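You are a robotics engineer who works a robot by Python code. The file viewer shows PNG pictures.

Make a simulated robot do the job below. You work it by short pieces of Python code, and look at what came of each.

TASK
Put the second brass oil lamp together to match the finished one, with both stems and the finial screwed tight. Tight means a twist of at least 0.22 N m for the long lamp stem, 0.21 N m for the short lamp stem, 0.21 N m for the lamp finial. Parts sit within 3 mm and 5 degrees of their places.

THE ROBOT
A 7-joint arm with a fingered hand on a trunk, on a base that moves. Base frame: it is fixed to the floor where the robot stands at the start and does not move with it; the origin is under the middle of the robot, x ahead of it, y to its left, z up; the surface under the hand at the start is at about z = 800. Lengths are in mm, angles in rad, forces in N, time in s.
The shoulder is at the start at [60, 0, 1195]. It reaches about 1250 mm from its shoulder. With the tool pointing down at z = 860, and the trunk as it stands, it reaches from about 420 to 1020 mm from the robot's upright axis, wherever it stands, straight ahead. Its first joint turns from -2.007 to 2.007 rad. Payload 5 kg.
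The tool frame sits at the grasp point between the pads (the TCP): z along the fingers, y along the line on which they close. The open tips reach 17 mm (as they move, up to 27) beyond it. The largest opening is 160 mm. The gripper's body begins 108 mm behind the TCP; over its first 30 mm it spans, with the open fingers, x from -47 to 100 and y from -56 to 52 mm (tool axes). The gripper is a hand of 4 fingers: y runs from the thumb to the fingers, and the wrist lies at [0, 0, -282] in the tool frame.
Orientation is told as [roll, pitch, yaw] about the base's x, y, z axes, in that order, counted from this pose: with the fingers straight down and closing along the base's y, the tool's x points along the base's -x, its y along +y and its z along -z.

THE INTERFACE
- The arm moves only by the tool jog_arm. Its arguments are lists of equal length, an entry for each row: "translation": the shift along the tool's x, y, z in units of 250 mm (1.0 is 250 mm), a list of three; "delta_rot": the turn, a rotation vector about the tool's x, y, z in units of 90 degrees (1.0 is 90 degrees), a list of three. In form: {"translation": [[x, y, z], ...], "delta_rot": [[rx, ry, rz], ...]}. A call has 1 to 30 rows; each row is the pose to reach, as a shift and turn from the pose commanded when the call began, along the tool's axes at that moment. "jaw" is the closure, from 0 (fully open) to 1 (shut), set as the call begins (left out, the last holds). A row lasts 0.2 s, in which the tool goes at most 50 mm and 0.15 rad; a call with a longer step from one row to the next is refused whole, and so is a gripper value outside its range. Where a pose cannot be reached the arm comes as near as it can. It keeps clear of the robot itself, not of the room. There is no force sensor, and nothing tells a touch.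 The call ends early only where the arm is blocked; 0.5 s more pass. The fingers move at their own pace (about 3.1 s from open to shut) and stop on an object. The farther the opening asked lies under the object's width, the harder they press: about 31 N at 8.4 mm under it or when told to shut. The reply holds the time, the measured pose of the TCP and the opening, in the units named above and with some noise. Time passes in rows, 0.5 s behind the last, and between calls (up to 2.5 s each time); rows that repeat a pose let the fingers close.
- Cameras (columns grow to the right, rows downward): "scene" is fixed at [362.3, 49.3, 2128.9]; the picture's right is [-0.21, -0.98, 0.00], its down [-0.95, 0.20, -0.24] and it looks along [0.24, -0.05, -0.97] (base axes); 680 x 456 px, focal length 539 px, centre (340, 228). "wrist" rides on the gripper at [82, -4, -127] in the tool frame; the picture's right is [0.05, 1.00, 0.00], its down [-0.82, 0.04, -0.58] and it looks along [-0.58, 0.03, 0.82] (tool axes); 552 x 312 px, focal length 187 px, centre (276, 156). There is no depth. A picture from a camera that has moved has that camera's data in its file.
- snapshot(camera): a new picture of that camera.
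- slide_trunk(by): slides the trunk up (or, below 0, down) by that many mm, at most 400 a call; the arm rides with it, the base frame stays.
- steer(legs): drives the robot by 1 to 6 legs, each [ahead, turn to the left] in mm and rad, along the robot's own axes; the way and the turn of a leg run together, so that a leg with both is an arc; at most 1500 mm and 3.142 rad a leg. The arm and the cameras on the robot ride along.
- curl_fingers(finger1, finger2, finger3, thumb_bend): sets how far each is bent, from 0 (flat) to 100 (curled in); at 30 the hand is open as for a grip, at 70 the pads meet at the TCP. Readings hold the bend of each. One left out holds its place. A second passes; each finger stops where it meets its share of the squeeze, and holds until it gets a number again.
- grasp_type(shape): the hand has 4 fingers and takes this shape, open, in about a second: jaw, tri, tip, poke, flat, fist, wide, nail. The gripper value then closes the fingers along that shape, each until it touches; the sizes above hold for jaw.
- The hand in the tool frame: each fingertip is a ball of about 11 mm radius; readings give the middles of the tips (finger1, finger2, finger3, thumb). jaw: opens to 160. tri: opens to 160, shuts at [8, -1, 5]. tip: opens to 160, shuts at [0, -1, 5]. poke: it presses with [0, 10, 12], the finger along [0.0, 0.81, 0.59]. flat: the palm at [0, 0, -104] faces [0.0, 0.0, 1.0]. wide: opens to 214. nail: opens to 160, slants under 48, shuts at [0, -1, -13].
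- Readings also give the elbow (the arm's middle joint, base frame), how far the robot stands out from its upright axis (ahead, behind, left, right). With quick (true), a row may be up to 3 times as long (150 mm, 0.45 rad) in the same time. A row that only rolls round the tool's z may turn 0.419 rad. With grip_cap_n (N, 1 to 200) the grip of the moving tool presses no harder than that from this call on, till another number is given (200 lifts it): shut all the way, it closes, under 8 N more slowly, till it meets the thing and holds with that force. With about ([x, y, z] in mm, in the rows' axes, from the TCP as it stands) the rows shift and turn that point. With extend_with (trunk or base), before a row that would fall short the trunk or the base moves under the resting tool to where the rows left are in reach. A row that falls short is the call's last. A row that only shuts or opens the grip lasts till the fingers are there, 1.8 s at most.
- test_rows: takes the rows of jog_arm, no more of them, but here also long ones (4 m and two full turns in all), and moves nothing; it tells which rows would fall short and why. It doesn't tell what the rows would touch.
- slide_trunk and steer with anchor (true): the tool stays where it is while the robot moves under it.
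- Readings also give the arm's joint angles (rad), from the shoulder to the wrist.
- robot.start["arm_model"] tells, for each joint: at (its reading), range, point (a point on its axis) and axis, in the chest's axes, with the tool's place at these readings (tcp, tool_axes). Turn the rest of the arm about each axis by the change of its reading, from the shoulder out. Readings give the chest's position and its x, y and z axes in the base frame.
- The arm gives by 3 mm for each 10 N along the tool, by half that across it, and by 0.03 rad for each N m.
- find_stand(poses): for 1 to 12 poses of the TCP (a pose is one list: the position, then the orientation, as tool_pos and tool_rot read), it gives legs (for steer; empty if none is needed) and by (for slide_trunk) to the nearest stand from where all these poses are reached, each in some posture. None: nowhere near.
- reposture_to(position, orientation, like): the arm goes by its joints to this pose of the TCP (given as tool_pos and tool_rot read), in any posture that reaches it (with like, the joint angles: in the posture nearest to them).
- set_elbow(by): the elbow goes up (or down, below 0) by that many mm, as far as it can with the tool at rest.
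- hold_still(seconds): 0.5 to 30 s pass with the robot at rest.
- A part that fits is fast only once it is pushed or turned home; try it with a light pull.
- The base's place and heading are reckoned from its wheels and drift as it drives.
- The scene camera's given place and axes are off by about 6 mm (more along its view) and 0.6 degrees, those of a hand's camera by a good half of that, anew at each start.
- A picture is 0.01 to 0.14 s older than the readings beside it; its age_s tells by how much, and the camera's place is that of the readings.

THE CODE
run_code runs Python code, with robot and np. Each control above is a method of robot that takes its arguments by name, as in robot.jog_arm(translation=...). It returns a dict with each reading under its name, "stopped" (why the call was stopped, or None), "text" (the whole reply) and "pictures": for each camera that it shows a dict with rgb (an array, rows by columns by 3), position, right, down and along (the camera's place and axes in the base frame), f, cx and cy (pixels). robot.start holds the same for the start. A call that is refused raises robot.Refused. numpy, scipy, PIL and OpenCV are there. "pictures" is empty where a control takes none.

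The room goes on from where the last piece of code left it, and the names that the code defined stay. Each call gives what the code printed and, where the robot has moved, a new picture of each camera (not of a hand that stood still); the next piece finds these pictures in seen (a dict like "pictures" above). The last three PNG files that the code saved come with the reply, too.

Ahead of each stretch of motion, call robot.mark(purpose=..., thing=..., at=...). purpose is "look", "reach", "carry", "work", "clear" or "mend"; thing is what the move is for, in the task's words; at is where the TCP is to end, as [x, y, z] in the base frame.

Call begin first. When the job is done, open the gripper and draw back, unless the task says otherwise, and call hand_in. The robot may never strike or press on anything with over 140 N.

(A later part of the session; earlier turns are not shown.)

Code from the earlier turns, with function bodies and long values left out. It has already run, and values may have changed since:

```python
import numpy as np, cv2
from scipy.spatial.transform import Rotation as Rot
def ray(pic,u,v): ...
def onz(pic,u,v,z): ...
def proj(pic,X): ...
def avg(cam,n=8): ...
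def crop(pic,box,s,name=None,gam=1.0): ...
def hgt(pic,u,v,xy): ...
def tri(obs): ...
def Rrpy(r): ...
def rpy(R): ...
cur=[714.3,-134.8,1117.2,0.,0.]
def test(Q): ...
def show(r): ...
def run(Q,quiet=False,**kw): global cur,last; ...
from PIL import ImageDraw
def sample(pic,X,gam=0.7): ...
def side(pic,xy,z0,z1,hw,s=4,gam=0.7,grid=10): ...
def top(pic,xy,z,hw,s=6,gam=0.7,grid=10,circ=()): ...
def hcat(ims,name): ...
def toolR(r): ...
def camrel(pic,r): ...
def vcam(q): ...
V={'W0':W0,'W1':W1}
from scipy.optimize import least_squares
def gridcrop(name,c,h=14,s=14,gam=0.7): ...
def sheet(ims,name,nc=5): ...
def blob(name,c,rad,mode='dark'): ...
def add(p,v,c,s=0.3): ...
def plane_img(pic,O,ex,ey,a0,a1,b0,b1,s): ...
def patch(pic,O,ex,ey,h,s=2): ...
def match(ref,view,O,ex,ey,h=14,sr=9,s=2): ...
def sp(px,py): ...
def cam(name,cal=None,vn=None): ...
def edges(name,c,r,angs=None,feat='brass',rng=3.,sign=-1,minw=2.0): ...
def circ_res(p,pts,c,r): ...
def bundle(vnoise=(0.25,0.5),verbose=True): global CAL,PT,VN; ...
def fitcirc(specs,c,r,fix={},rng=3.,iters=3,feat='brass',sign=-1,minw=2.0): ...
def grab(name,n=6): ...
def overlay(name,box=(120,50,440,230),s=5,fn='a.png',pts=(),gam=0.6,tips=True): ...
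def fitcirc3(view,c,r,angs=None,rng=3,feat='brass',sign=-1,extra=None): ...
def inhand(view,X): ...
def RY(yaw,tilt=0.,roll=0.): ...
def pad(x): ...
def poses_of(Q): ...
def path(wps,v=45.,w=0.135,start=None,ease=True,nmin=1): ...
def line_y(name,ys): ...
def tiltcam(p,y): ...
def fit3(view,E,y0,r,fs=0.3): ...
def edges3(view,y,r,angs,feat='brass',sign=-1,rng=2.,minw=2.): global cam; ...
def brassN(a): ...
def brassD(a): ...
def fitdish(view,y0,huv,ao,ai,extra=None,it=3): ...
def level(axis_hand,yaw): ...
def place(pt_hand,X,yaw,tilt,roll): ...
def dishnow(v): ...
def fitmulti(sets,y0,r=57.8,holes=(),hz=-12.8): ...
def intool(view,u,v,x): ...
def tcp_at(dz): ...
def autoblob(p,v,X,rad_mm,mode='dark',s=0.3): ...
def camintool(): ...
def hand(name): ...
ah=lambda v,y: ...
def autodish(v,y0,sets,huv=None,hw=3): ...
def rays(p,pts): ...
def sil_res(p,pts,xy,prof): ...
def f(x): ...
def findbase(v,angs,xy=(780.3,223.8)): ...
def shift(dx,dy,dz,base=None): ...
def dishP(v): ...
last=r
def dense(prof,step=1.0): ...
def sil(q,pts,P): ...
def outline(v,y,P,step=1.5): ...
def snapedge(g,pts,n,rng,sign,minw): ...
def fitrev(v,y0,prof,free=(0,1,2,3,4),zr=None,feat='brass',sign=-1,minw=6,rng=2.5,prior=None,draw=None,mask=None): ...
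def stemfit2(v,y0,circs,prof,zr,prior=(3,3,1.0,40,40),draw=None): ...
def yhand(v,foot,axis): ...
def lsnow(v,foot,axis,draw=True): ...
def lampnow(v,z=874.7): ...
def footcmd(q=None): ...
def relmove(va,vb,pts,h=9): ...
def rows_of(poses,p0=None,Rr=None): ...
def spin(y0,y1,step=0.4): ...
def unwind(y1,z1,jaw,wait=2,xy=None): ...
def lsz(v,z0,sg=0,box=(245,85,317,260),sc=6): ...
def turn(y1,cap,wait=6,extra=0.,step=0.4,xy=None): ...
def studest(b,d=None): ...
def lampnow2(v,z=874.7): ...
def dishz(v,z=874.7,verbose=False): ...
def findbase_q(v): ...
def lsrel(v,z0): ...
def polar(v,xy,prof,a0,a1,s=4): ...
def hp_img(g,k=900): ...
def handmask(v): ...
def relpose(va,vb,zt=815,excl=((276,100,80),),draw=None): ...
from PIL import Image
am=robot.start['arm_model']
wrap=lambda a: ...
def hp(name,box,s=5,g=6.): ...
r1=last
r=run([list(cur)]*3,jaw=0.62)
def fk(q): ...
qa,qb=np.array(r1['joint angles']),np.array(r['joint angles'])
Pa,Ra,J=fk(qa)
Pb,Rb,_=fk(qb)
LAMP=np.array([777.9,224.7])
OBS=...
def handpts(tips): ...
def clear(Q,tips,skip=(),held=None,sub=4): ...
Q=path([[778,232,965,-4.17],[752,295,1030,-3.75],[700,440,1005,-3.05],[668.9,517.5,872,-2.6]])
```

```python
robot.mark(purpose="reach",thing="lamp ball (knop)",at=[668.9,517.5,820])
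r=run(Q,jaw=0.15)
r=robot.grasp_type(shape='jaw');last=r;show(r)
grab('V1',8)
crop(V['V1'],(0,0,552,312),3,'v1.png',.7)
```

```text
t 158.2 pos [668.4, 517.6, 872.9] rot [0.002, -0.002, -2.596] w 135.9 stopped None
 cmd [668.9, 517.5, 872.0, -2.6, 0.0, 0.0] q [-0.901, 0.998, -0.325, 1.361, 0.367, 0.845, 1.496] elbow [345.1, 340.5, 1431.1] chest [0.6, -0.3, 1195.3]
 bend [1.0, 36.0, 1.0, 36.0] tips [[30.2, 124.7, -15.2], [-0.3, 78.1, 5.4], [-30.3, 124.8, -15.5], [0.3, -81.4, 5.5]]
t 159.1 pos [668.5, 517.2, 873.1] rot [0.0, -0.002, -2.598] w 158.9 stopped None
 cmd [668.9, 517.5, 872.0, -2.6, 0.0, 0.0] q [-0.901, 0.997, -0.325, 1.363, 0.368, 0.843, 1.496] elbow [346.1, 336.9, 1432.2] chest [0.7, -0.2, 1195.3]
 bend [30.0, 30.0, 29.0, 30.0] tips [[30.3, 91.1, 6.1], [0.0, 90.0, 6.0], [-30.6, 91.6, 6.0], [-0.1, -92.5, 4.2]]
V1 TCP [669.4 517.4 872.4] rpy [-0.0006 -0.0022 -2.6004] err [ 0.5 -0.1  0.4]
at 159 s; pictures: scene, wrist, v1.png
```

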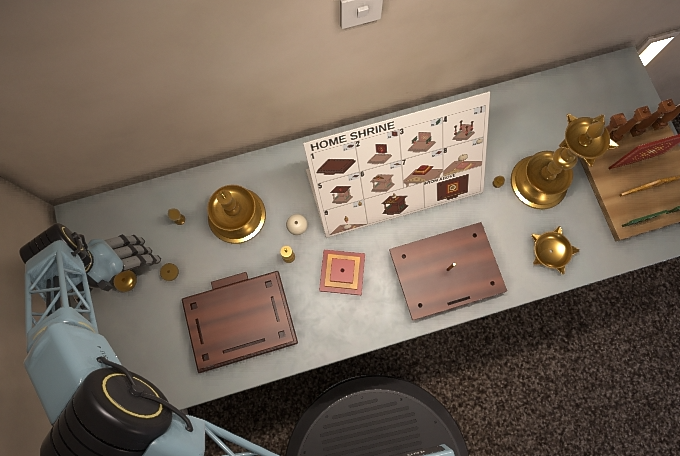

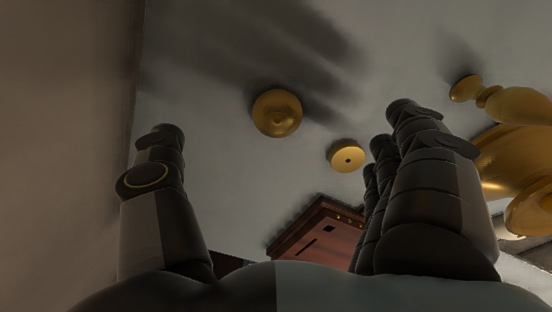

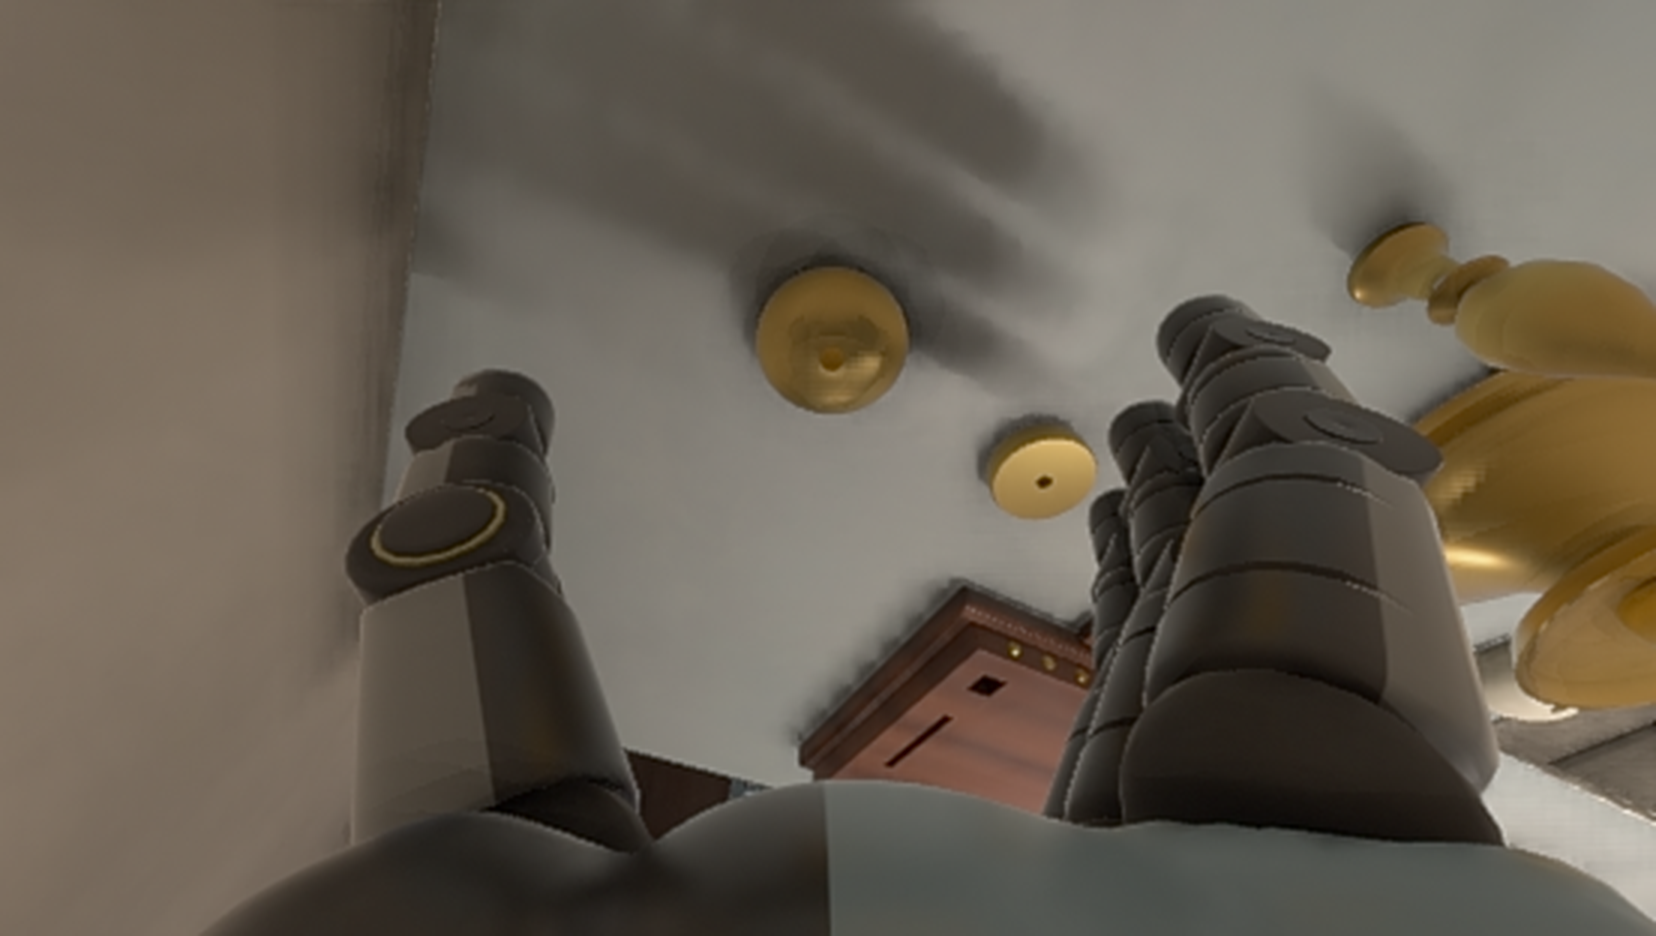

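```python
hcat([top(cam('V1'),(668.9,516.7),826.9,36,8,circ=(4.2,)),top(cam('V1'),(668.9,516.7),814.2,36,8,circ=(26,)),top(cam('V1'),(668.4,410.8),815,36,8,circ=(3.4,22))],'v1t.png')
hcat([crop(V['V1'],(245,82,311,145),10,None,.7),crop(V['V1'],(318,128,378,180),10,None,.7)],'v1c.png')
```

```text
at 159 s; pictures: v1t.png, v1c.png
```

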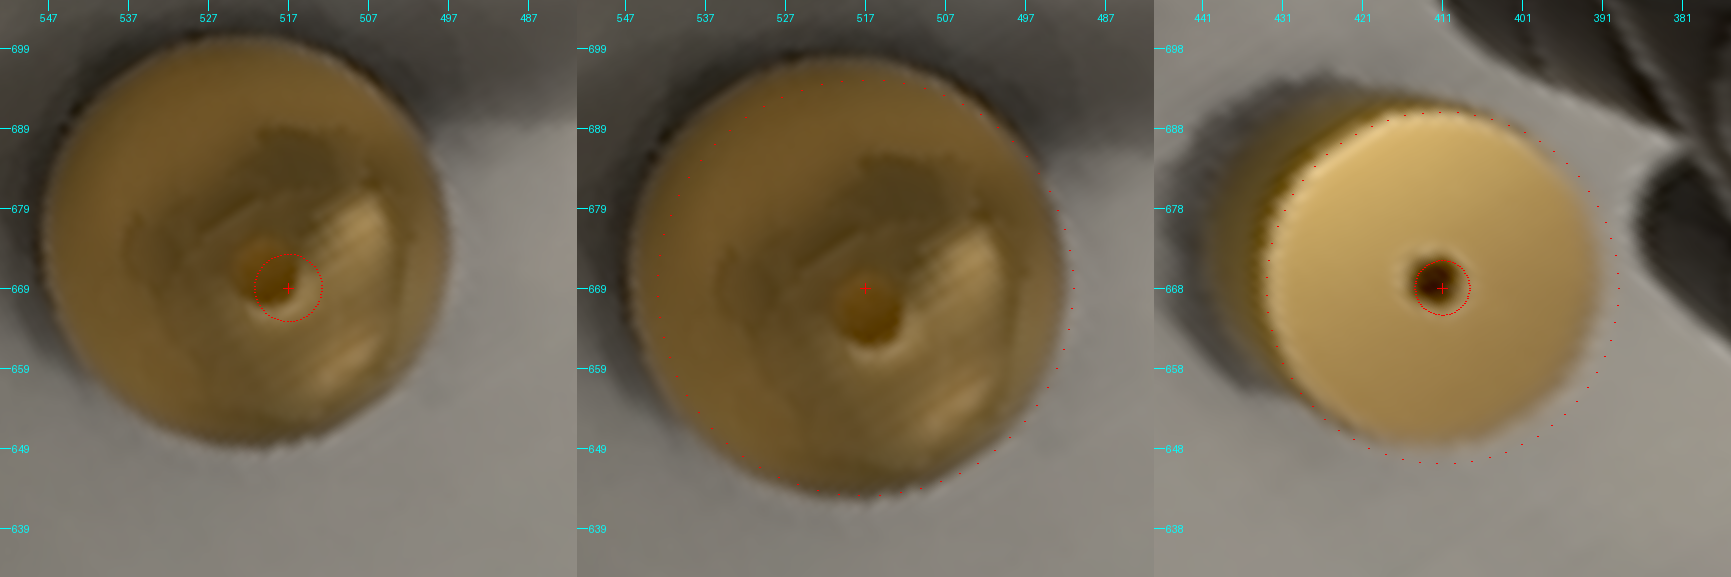

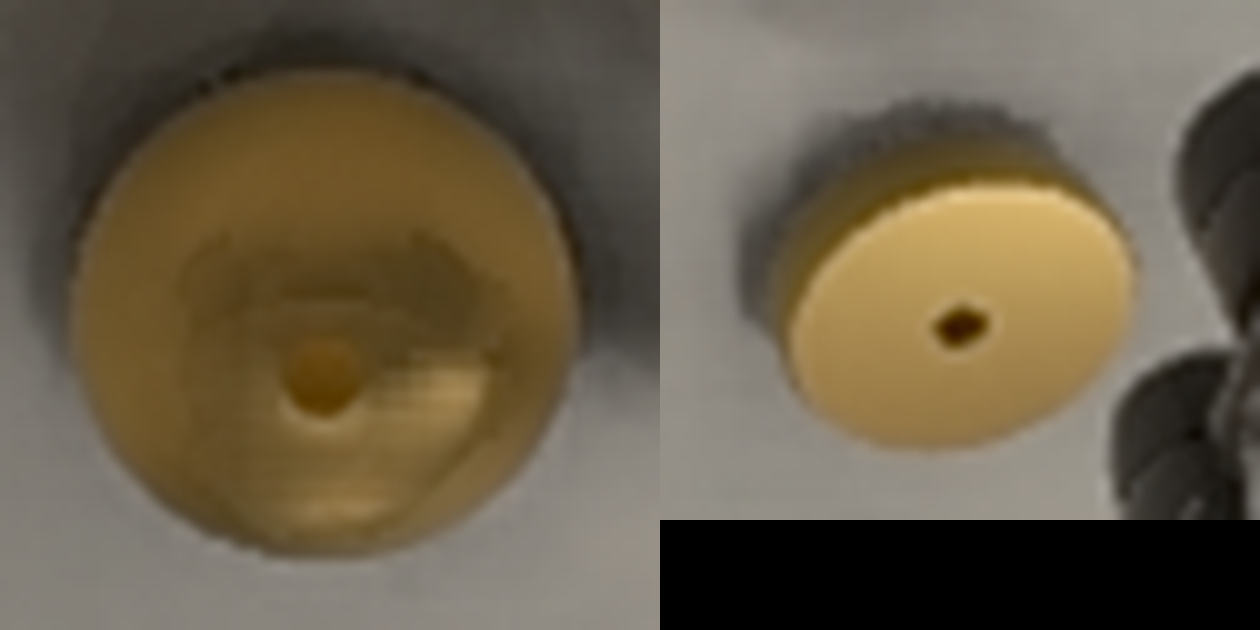

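View /workdir/runs/start0/v1t.png

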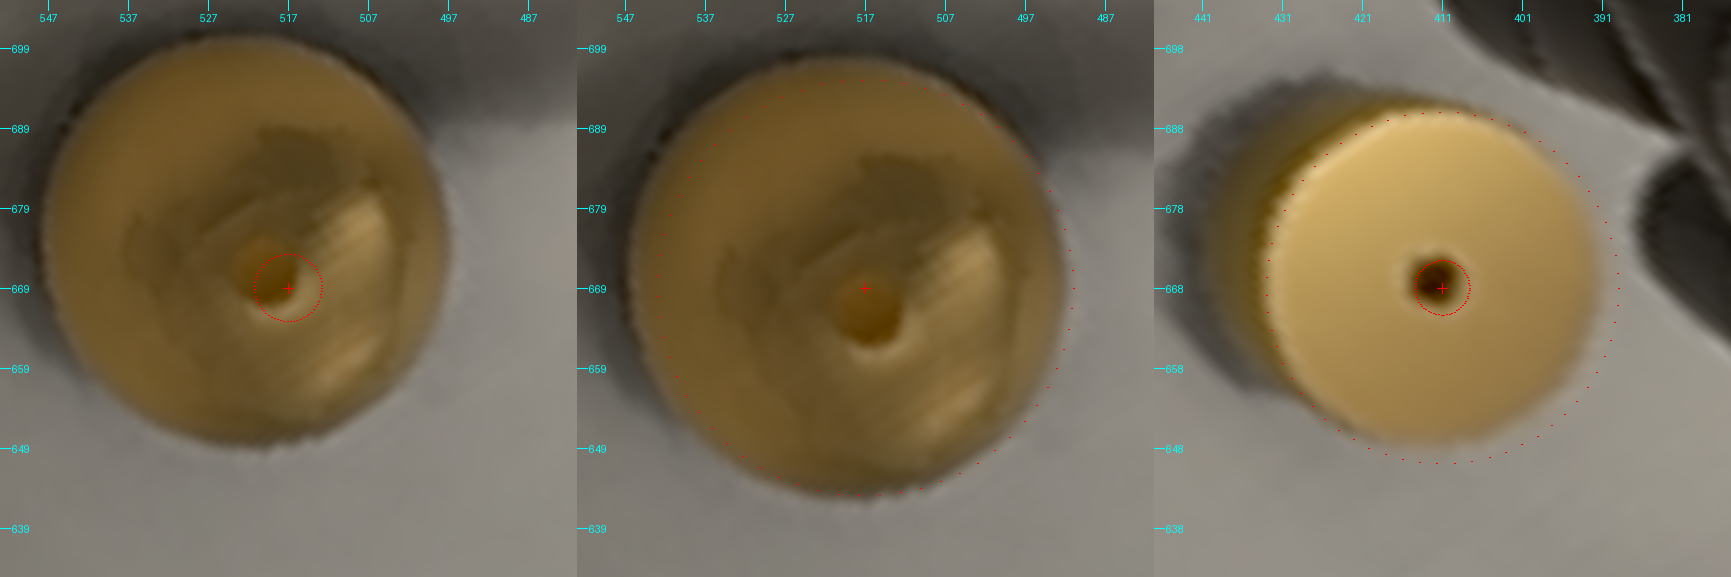

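View /workdir/runs/start0/v1c.png

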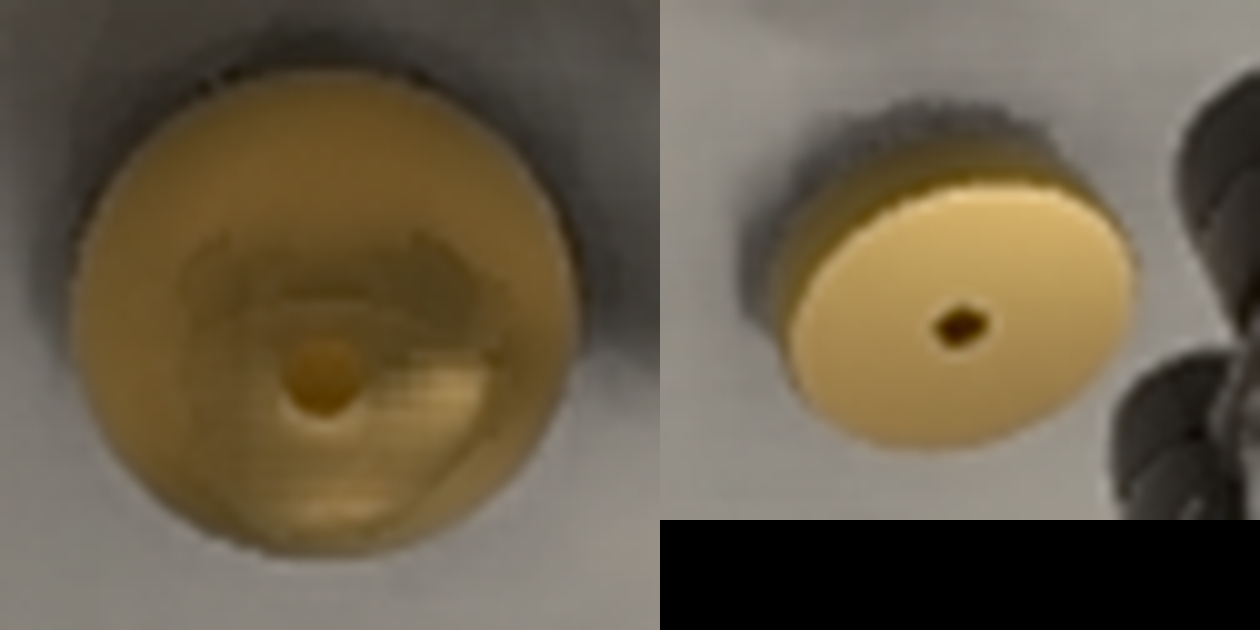

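```python
vs=[k for k in V if k[0]!='S' and k not in('W0',) and 'rgb' in V[k]]
good=[]
for k in vs:
    try:c=cam(k)
    except Exception as e:continue
    X=np.array([670,518.5,826]);d=X-c['position']
    if d@c['along']<=0:continue
    u=proj(c,X)
    if 20<u[0]<532 and 20<u[1]<262: good.append(k);print(k,u.round(0),'dist %.0f elev %.0f'%(np.linalg.norm(d),np.degrees(np.arcsin(-d[2]/np.linalg.norm(d)))),end=' | ')
ims=[]
for k in good[:40]:
    u=proj(cam(k),[670,518.5,815]).round().astype(int);im=crop(V[k],(u[0]-30,u[1]-30,u[0]+30,u[1]+30),3,None,.6);ImageDraw.Draw(im).text((2,2),k,fill=(0,255,255));ims.append(im)
o=Image.new('RGB',(180*8,180*((len(ims)+7)//8)))
for i,im in enumerate(ims):o.paste(im,(180*(i%8),180*(i//8)))
o.save('ballviews.png')
```

```text
A [455. 190.] dist 551 elev 31 | B [509.  79.] dist 382 elev 40 | Q1 [434. 247.] dist 604 elev 22 | R1 [269. 213.] dist 502 elev 38 | R2 [267. 232.] dist 471 elev 33 | R3 [268. 233.] dist 466 elev 33 | R4 [267. 232.] dist 467 elev 33 | R5 [267. 235.] dist 464 elev 32 | R6 [267. 235.] dist 465 elev 32 | T2 [259. 234.] dist 464 elev 32 | T3 [245. 242.] dist 453 elev 30 | T4 [278. 244.] dist 454 elev 29 | T5 [246. 244.] dist 453 elev 29 | T6 [279. 246.] dist 453 elev 29 | T7 [246. 244.] dist 451 elev 29 | T8 [278. 246.] dist 453 elev 29 | T9 [246. 245.] dist 451 elev 29 | T10 [278. 246.] dist 449 elev 29 | T11 [277. 246.] dist 453 elev 29 | U0 [277. 246.] dist 453 elev 29 | U1 [246. 247.] dist 457 elev 29 | U2 [249. 244.] dist 452 elev 29 | V1 [277. 120.] dist 195 elev 65 |
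at 159 s; pictures: ballviews.png
```

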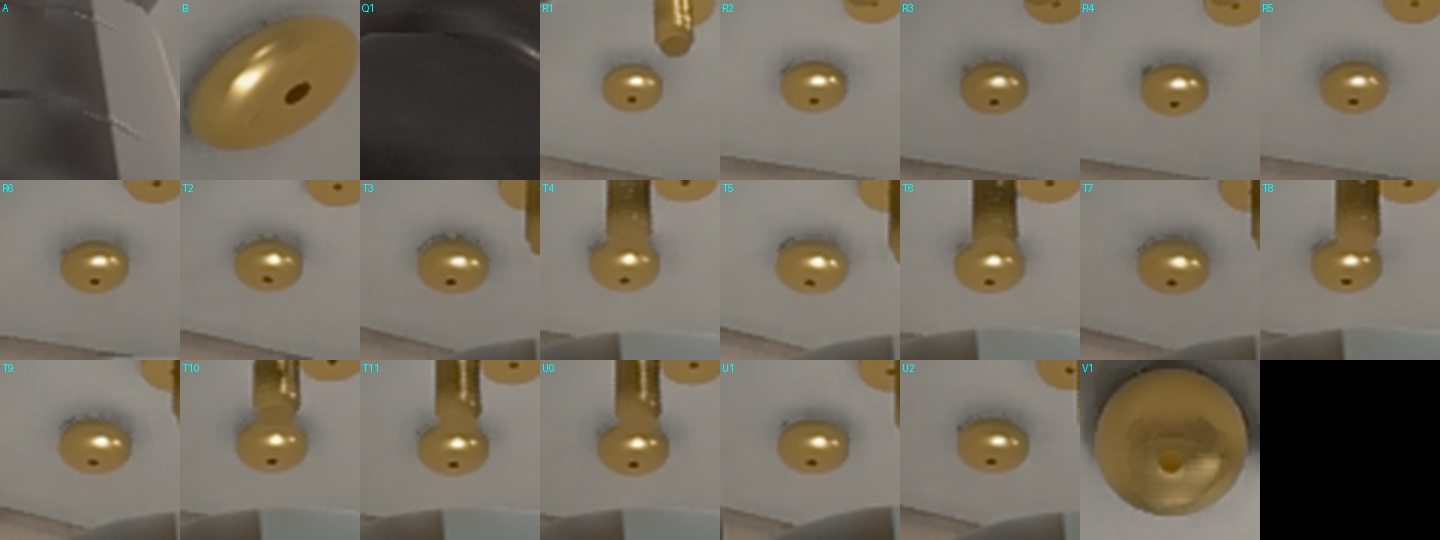

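View /workdir/runs/start0/ballviews.png

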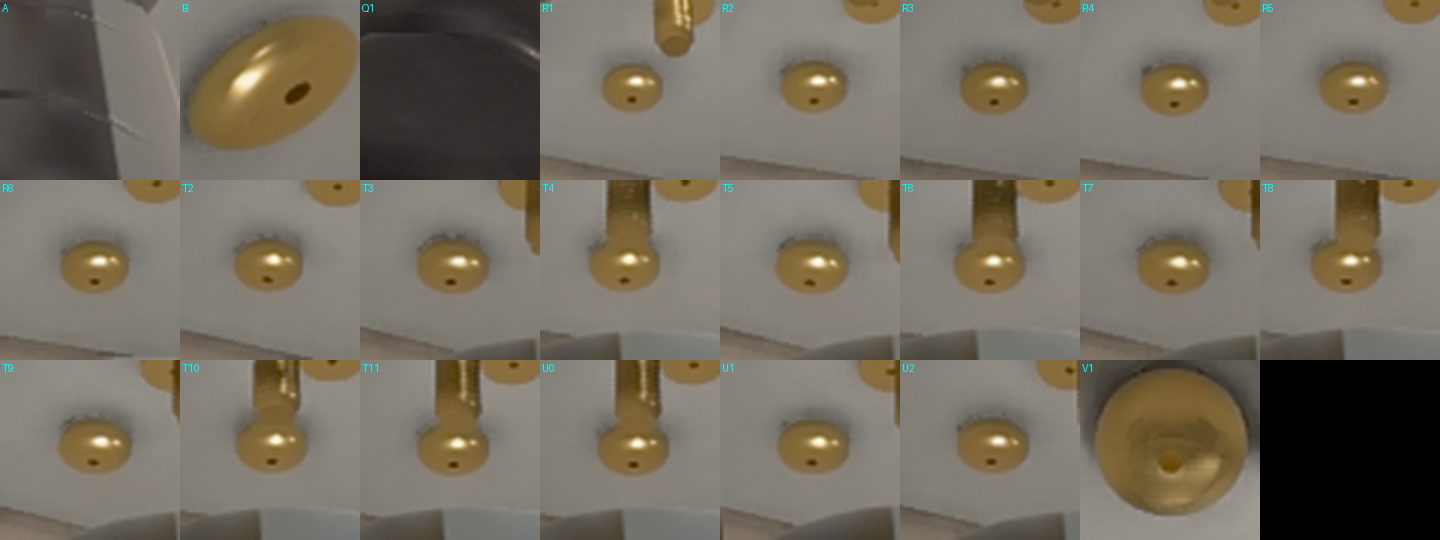

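```python
def ballprof(R,h,r0,n=25):
    t=np.linspace(-np.pi/2,np.pi/2,n);return np.c_[h/2+h/2*np.sin(t),r0+(R-r0)*np.cos(t)]
vs=['V1','B','R1','R2','R4','R6','T3','T5','T7','T9','U1','U2']
par=np.array([26,25,8.]);offs={k:np.array([670,518.5]) for k in vs}
holes={}
for k in vs:
    u=proj(cam(k),[669.5,517.5,826.5]);holes[k]=blob(k,u,{'V1':5,'B':5.5}.get(k,2.6),'dark' if k!='V1' else 'sat')
    offs[k]=onz(cam(k),*holes[k],826.5)[:2]
for it in range(3):
    Es={}
    for k in vs:
        pts,n=outline(k,np.r_[offs[k],801.5,0,0],ballprof(*par),1.0);E,ok=snapedge(brassD(V[k]['rgb']),pts,n,2.0 if it==0 else 1.2,-1,5);Es[k]=E[ok]
    def f(x):
        P=ballprof(*x[:3],61);o=[]
        for i,k in enumerate(vs):
            c=x[4+2*i:6+2*i];q=tiltcam(cam(k),np.r_[c,801.5,0,0])[0]
            o.append(sil(q,Es[k],P)[0]-x[3]);o.append(3*(proj(q,[0,0,x[1]])-holes[k]))
        o.append([x[3]*2]);return np.concatenate(o)
    s=least_squares(f,np.r_[par,0,np.concatenate([offs[k] for k in vs])],loss='soft_l1',f_scale=.3);par=s.x[:3]
    for i,k in enumerate(vs):offs[k]=s.x[4+2*i:6+2*i]
    print(s.x[:4].round(2),np.median(np.abs(s.fun)).round(2))
print({k:offs[k].round(1).tolist() for k in vs})
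print(inhand('V1',np.r_[offs['V1'],801.5]))
y,im=fitrev('V1',np.r_[offs['V1'],801.5,0,0],ballprof(*par),free=(0,1,2),draw=10);im.save('bf.png')
```

```text
[28.3 23.2 13.9 -1.2] 0.18
[28.4 23.2 12.3 -1. ] 0.15
[28.3 23.2 12.3 -1. ] 0.15
{'V1': [670.6, 519.0], 'B': [669.0, 519.2], 'R1': [669.8, 517.3], 'R2': [670.0, 515.2], 'R4': [667.4, 518.0], 'R6': [668.7, 517.9], 'T3': [670.0, 517.0], 'T5': [670.2, 517.6], 'T7': [670.6, 516.5], 'T9': [669.8, 515.8], 'U1': [669.1, 516.4], 'U2': [670.1, 516.6]}
[ 2.1 -0.8 70.9]
V1 foot [666.1  516.19 789.86] tilt [0. 0.] n 93 med 0.16 mean -0.01 | hand foot [-3.26 -0.64 82.53] axis [   -2.    -1. -1000.]
at 159 s; pictures: bf.png
```

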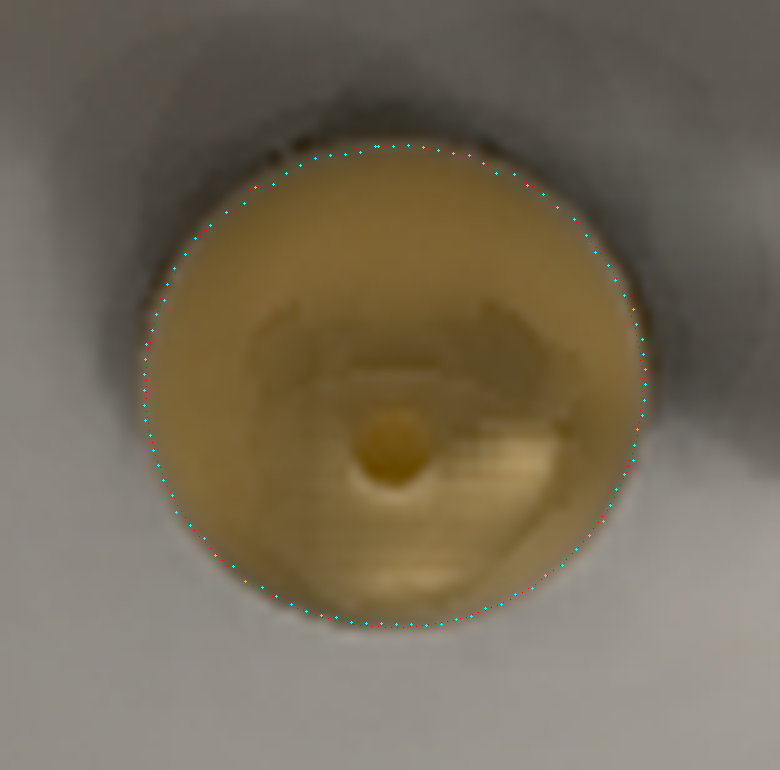

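View /workdir/runs/start0/bf.png

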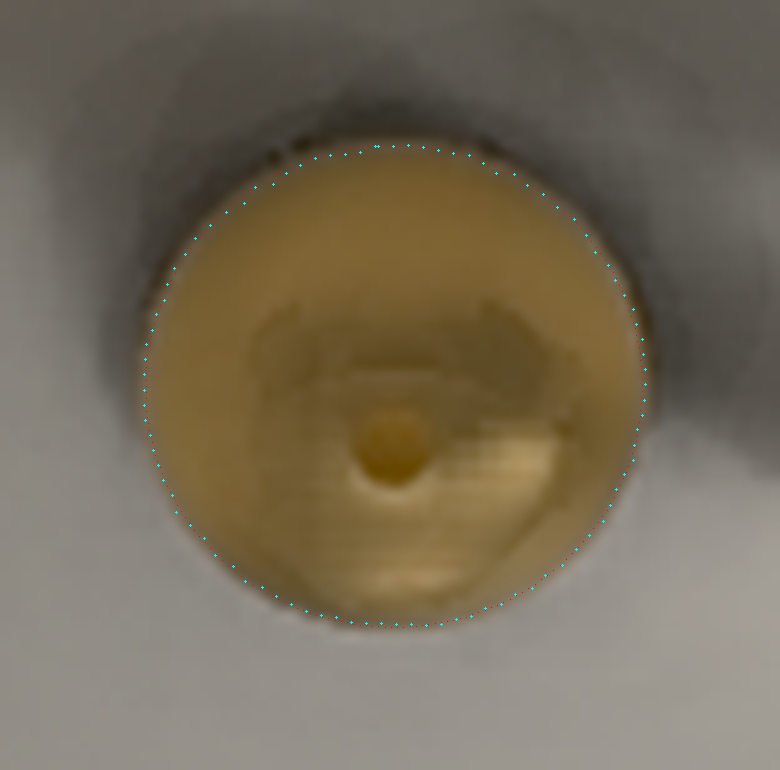

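```python
BALL=dict(R=28.3,h=23.2,r0=12.3)
c=list(cur);d=RY(-2.6)@np.array([2.0,0.1,0]);zs=[869,862,853,845,837,829,823,820.3,819.5]
Q=[[c[0]+d[0]*min(1,(k+1)/4),c[1]+d[1]*min(1,(k+1)/4),z,-2.6,0,0] for k,z in enumerate(zs)]
r=run(Q,jaw=0.52)
r=run([list(cur)]*10,jaw=1.0,grip_cap_n=18)
grab('V2',6)
crop(V['V2'],(176,70,376,220),6,'v2.png',.6)
```

```text
t 161.3 pos [670.9, 519.1, 818.2] rot [0.001, -0.004, -2.602] w 77.4 stopped None
 cmd [670.665, 518.445, 819.5, -2.6, 0.0, 0.0] q [-0.887, 1.072, -0.305, 1.34, 0.38, 0.791, 1.489] elbow [360.7, 346.4, 1397.7] chest [0.8, -0.2, 1195.3]
 bend [51.0, 51.0, 51.0, 50.0] tips [[30.0, 48.3, 5.9], [0.0, 48.5, 4.7], [-30.1, 48.6, 6.0], [0.1, -53.1, 4.1]]
t 164.8 pos [670.6, 519.4, 818.0] rot [0.003, -0.004, -2.601] w 37.7 stopped None
 cmd [670.665, 518.445, 819.5, -2.6, 0.0, 0.0] q [-0.887, 1.072, -0.305, 1.34, 0.38, 0.791, 1.491] elbow [357.8, 347.5, 1399.3] chest [0.8, -0.2, 1195.3]
 bend [70.0, 59.0, 66.0, 57.0] tips [[30.2, 10.7, 5.4], [-0.3, 34.9, 5.9], [-29.6, 19.8, 5.9], [0.8, -37.4, 3.5]]
V2 TCP [670.  517.8 819.5] rpy [ 0.0011 -0.0041 -2.5996] err [-0.6 -0.6  0. ]
at 165 s; pictures: scene, wrist, v2.png
```

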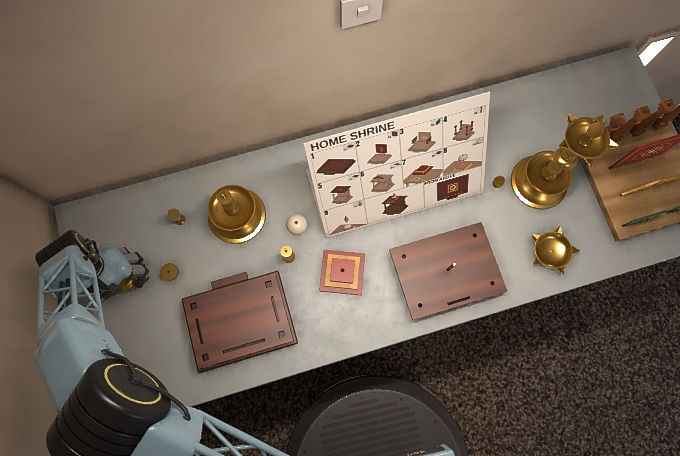

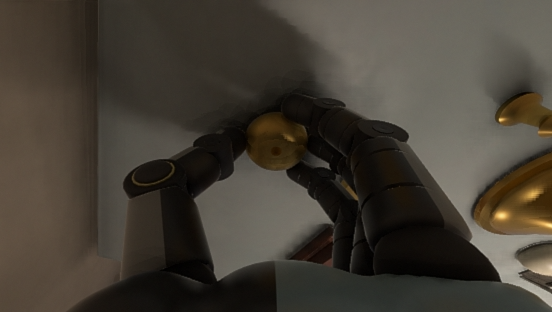

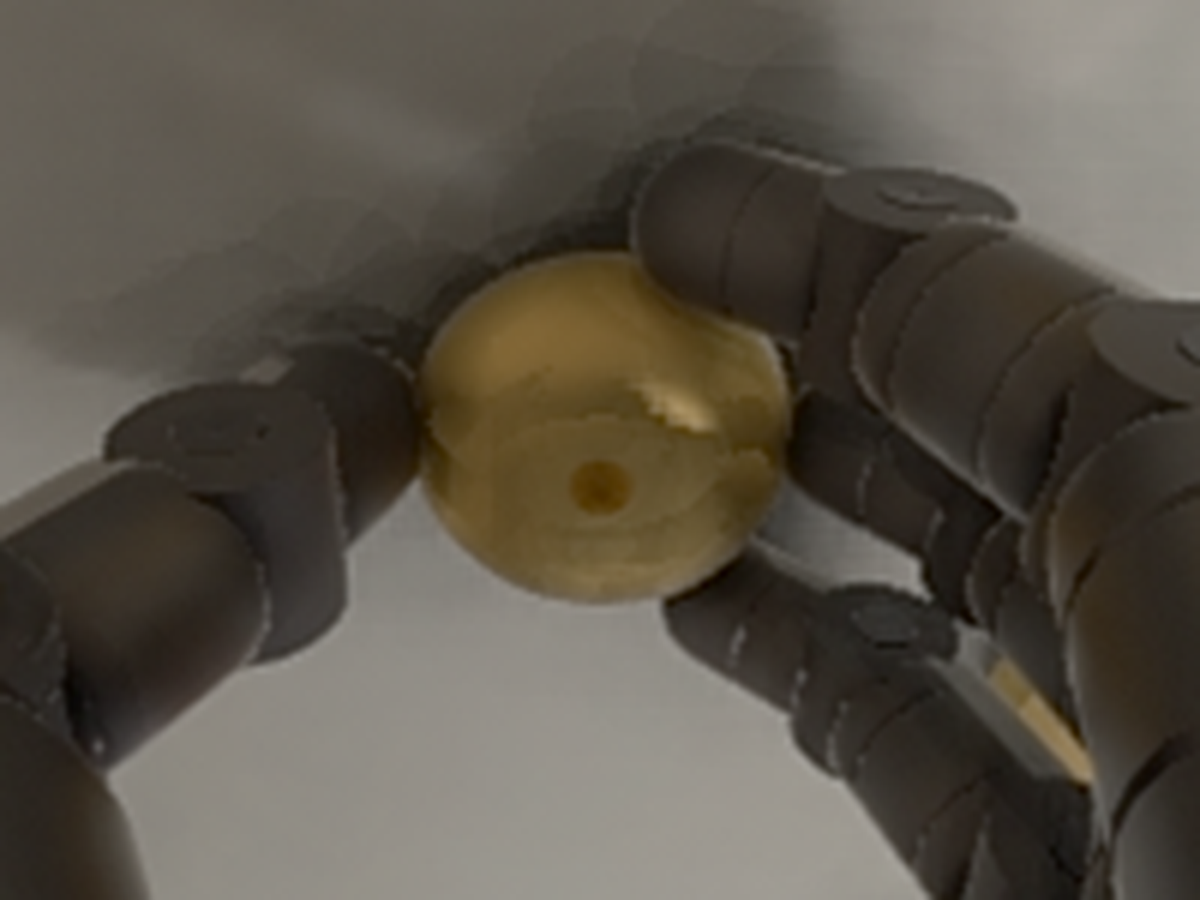

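```python
BP=ballprof(28.3,23.2,12.3,61)
def ballfit(v,y0,mask=None,hole=None,bias=None,draw=None,free=(0,1,2,3,4),prior=(20,20,20,300,300)):
    y=np.array(y0,float);c=cam(v);free=list(free);g=brassD(V[v]['rgb'])
    Rm=tiltcam(c,y)[1]
    h=blob(v,proj(c,y[:3]+Rm[:,2]*23.2) if hole is None else hole,6.5,'sat')
    for it in range(3):
        pts,n=outline(v,y,BP[::3],1.0);E,ok=snapedge(g,pts-n,n,2.5 if it==0 else 1.3,-1,5)
        if mask is not None:ok&=mask(pts)
        E=E[ok]
        def f(x):
            z=y.copy();z[free]=x;q=tiltcam(c,z)[0]
            return np.r_[sil(q,E,BP)[0]+(1.0 if bias is None else bias),3*(proj(q,[0,0,23.2])-h),0.3*(z-np.array(y0))/np.array(prior)]
        s=least_squares(f,y[free],loss='cauchy',f_scale=.4,x_scale=np.array([1,1,1,10,10.])[free]);y[free]=s.x
    Rm=tiltcam(c,y)[1]
    with np.printoptions(precision=2):print(v,'foot',y[:3],'tilt',y[3:].round(0),'n',len(E),'med %.2f'%np.median(np.abs(s.fun[:len(E)])),'hole',h,'| hand foot',inhand(v,y[:3]),'mid',inhand(v,y[:3]+Rm[:,2]*11.6),'axis',(hand(v)[1].T@Rm[:,2]*1000).round(0))
    if draw:
        o=np.array([226,95]);im=crop(V[v],(226,95,326,190),draw,None,.6);dr=ImageDraw.Draw(im)
        for p_ in outline(v,y,BP[::3],0.7)[0]:dr.point(tuple((p_+.5-o)*draw),fill=(255,0,0))
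        for p_ in np.r_[E,[h]]:x_,y_=(p_+.5-o)*draw;dr.ellipse([x_-1,y_-1,x_+1,y_+1],fill=(0,255,255))
        im.save('bf.png')
    return y
mk=lambda p:~((p[:,0]>279)&(p[:,0]<305)&(p[:,1]<130))
y=ballfit('V2',[670,518,801.5,0,0],mask=mk,hole=(276,151),draw=9)
y=ballfit('V2',[670,518,801.5,0,0],mask=mk,hole=(276,151),prior=(20,20,.3,300,300))
```

```text
V2 foot [665.46 517.3  798.47] tilt [-2. 37.] n 129 med 0.27 hole [276.18 157.48] | hand foot [-4.1  -1.95 21.09] mid [-3.77 -1.74  9.5 ] axis [  29.   18. -999.]
V2 foot [665.65 517.55 798.64] tilt [ 9. 31.] n 129 med 0.21 hole [276.18 157.48] | hand foot [-3.81 -2.07 20.92] mid [-3.61 -1.78  9.32] axis [   18.    25. -1000.]
at 165 s; pictures: bf.png
```

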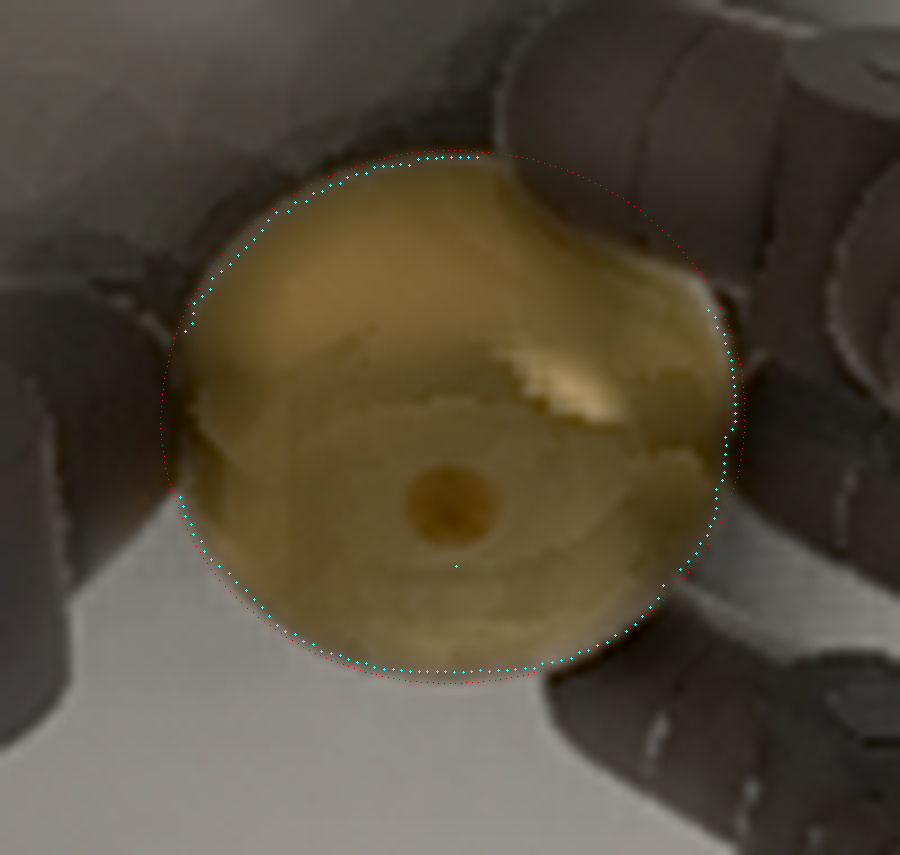

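View /workdir/runs/start0/bf.png

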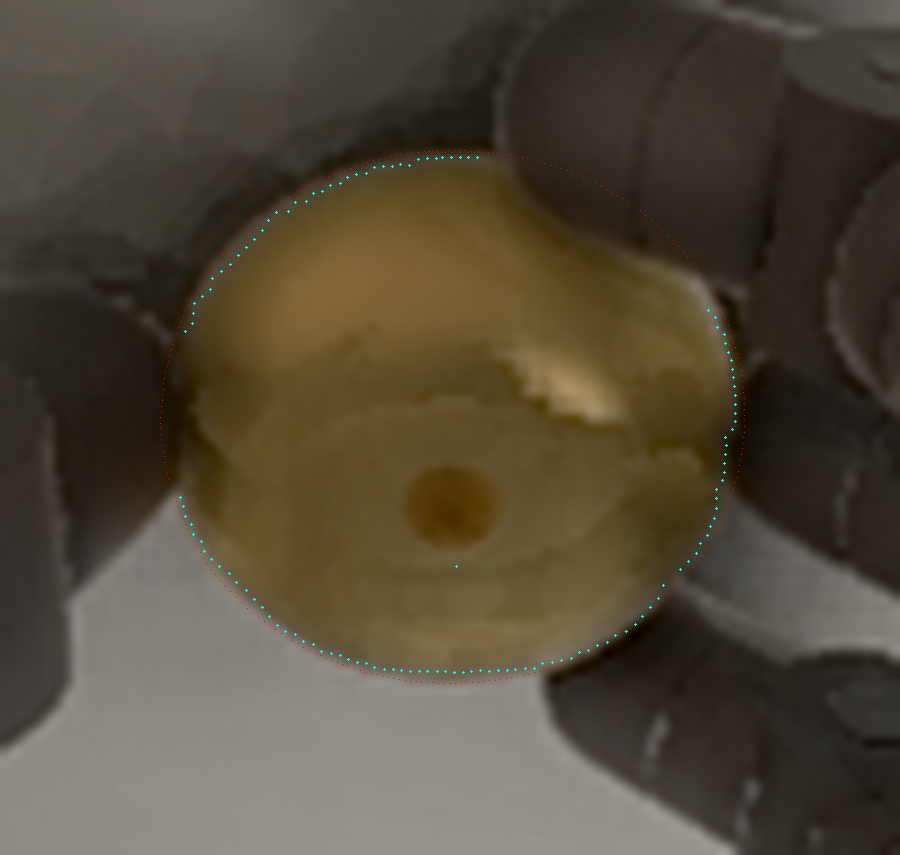

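```python
def blobB(name,c,rad,ch=(0,0.3,1)):
    V['_t']=dict(rgb=np.repeat((V[name]['rgb']@np.array(ch))[...,None],3,2));return blob('_t',c,rad,'dark')
holes['V1']=blobB('V1',(277,119.5),6);print(holes['V1'],blobB('V2',(276,151),7))
for it in range(3):
    Es={}
    for k in vs:
        pts,n=outline(k,np.r_[offs[k],801.5,0,0],ballprof(*par),1.0);E,ok=snapedge(brassD(V[k]['rgb']),pts-.5*n,n,2.0 if it==0 else 1.2,-1,5);Es[k]=E[ok]
    def f(x):
        P=ballprof(*x[:3],61);o=[]
        for i,k in enumerate(vs):
            c=x[4+2*i:6+2*i];q=tiltcam(cam(k),np.r_[c,801.5,0,0])[0]
            o.append(sil(q,Es[k],P)[0]-x[3]);o.append(3*(proj(q,[0,0,x[1]])-holes[k]))
        return np.concatenate(o)
    s=least_squares(f,np.r_[par,0,np.concatenate([offs[k] for k in vs])],loss='soft_l1',f_scale=.3);par=s.x[:3]
    for i,k in enumerate(vs):offs[k]=s.x[4+2*i:6+2*i]
    print(s.x[:4].round(2),np.median(np.abs(s.fun)).round(2))
print({k:offs[k].round(1).tolist() for k in vs});print([(proj(cam(k),np.r_[offs[k],801.5+par[1]])-holes[k]).round(1).tolist() for k in vs])
BP=ballprof(*par,61);BH=par[1];BB=-s.x[3]
def ballfit(v,y0,mask=None,hole=None,draw=None,free=(0,1,2,3,4),prior=(20,20,20,300,300),bias=None):
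    y=np.array(y0,float);c=cam(v);free=list(free);g=brassD(V[v]['rgb']);bias=BB if bias is None else bias
    Rm=tiltcam(c,y)[1]
    h=blobB(v,proj(c,y[:3]+Rm[:,2]*BH) if hole is None else hole,7)
    for it in range(3):
        pts,n=outline(v,y,BP[::3],1.0);E,ok=snapedge(g,pts-bias*n,n,2.5 if it==0 else 1.3,-1,5)
        if mask is not None:ok&=mask(pts)
        E=E[ok]
        def f(x):
            z=y.copy();z[free]=x;q=tiltcam(c,z)[0]
            return np.r_[sil(q,E,BP)[0]+bias,3*(proj(q,[0,0,BH])-h),0.3*(z-np.array(y0))/np.array(prior)]
        s=least_squares(f,y[free],loss='soft_l1',f_scale=.4,x_scale=np.array([1,1,1,10,10.])[free]);y[free]=s.x
    Rm=tiltcam(c,y)[1]
    with np.printoptions(precision=2):print(v,'foot',y[:3],'tilt',y[3:].round(0),'n',len(E),'med %.2f'%np.median(np.abs(s.fun[:len(E)])),'hole',h,'| hand foot',inhand(v,y[:3]),'mid',inhand(v,y[:3]+Rm[:,2]*BH/2),'axis',(hand(v)[1].T@Rm[:,2]*1000).round(0))
    if draw:
        o=np.array([226,95]);im=crop(V[v],(226,95,326,190),draw,None,.6);dr=ImageDraw.Draw(im)
        for p_ in outline(v,y,BP[::3],0.7)[0]:dr.point(tuple((p_+.5-o)*draw),fill=(255,0,0))
        for p_ in np.r_[E,[h]]:x_,y_=(p_+.5-o)*draw;dr.ellipse([x_-1,y_-1,x_+1,y_+1],fill=(0,255,255))
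        im.save('bf.png')
    return y
mk=lambda p:~((p[:,0]>279)&(p[:,0]<305)&(p[:,1]<130))&~((p[:,1]>128)&(p[:,1]<152))&~((p[:,0]>285)&(p[:,1]>152))
y=ballfit('V1',[670,518,801.5,0,0],hole=(277,119.5))
y=ballfit('V2',[670,518,801.5,0,0],mask=mk,hole=(276,151),draw=9)
y=ballfit('V2',[670,518,801.5,0,0],mask=mk,hole=(276,151),free=(0,1,3,4))
```

```text
[277.2 119.8] [275.6 150.8]
[27.9 23.  14.  -1.1] 0.19
[27.8 23.1 13.3 -1. ] 0.18
[27.7 23.1 13.  -0.9] 0.18
{'V1': [670.1, 518.8], 'B': [668.9, 519.2], 'R1': [669.8, 517.6], 'R2': [670.1, 515.6], 'R4': [667.5, 518.0], 'R6': [668.7, 518.2], 'T3': [670.0, 517.2], 'T5': [670.2, 517.9], 'T7': [670.7, 516.8], 'T9': [669.7, 516.3], 'U1': [669.1, 516.6], 'U2': [670.2, 516.7]}
[[-0.2, -0.6], [-0.1, -0.1], [-0.1, 0.2], [-0.2, -0.1], [-0.1, -0.3], [-0.1, -0.1], [-0.0, 0.0], [-0.1, 0.0], [-0.2, 0.0], [-0.1, 0.1], [-0.1, 0.1], [-0.0, -0.1]]
V1 foot [670.58 519.28 801.8 ] tilt [ 33. -27.] n 144 med 0.11 hole [277.79 119.5 ] | hand foot [ 2.15 -0.99 70.57] mid [ 1.66 -0.83 59.04] axis [ -42.   13. -999.]
V2 foot [667.74 518.85 802.04] tilt [ 23. -13.] n 76 med 0.24 hole [275.64 150.8 ] | hand foot [-1.37 -2.1  17.51] mid [-1.68 -1.94  5.98] axis [  -27.    14. -1000.]
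V2 foot [667.37 518.61 801.5 ] tilt [16. -7.] n 76 med 0.24 hole [275.64 150.8 ] | hand foot [-1.8  -2.09 18.05] mid [-2.01 -1.96  6.51] axis [  -19.    11. -1000.]
at 165 s; pictures: bf.png
```

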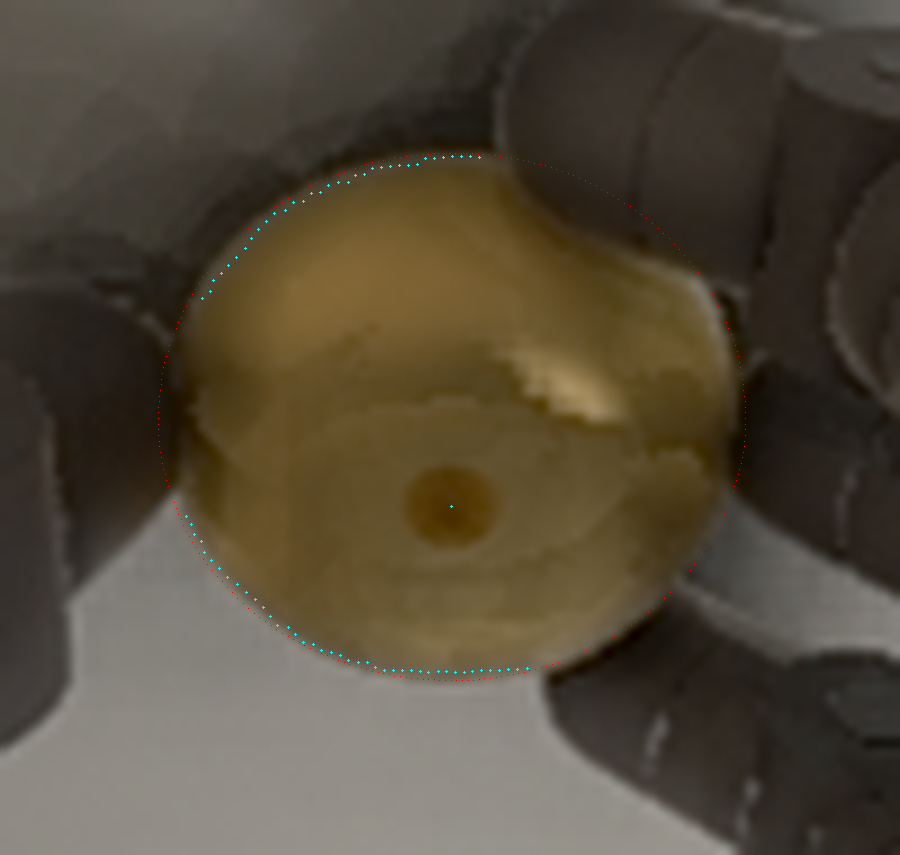

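```python
robot.mark(purpose="carry",thing="lamp ball (knop)",at=[778,225,979])
r=run([shift(0,0,z) for z in (4,12,24)])
grab('V3',6)
y=ballfit('V3',yhand('V3',(-1.8,-2.1,18),(0,0,-1)),mask=mk,hole=(276,151),draw=9)
```

```text
t 166.0 pos [668.8, 517.6, 841.8] rot [0.001, -0.004, -2.601] w 36.1 stopped None
 cmd [670.665, 518.445, 843.5, -2.6, 0.0, 0.0] q [-0.89, 1.038, -0.312, 1.354, 0.374, 0.81, 1.492] elbow [356.8, 337.6, 1414.2] chest [0.9, -0.1, 1195.3]
 bend [70.0, 58.0, 66.0, 57.0] tips [[29.9, 10.8, 7.1], [-0.3, 34.9, 5.9], [-29.6, 19.8, 5.9], [0.8, -37.4, 3.5]]
V3 TCP [670.6 516.3 842.3] rpy [ 0.0013 -0.0008 -2.5988] err [-0.1 -2.2 -1.2]
V3 foot [668.18 516.99 823.47] tilt [ 28. -19.] n 78 med 0.24 hole [275.98 150.39] | hand foot [-1.64 -1.88 18.8 ] mid [-2.01 -1.7   7.27] axis [ -32.   15. -999.]
at 166 s; pictures: scene, wrist, bf.png
```

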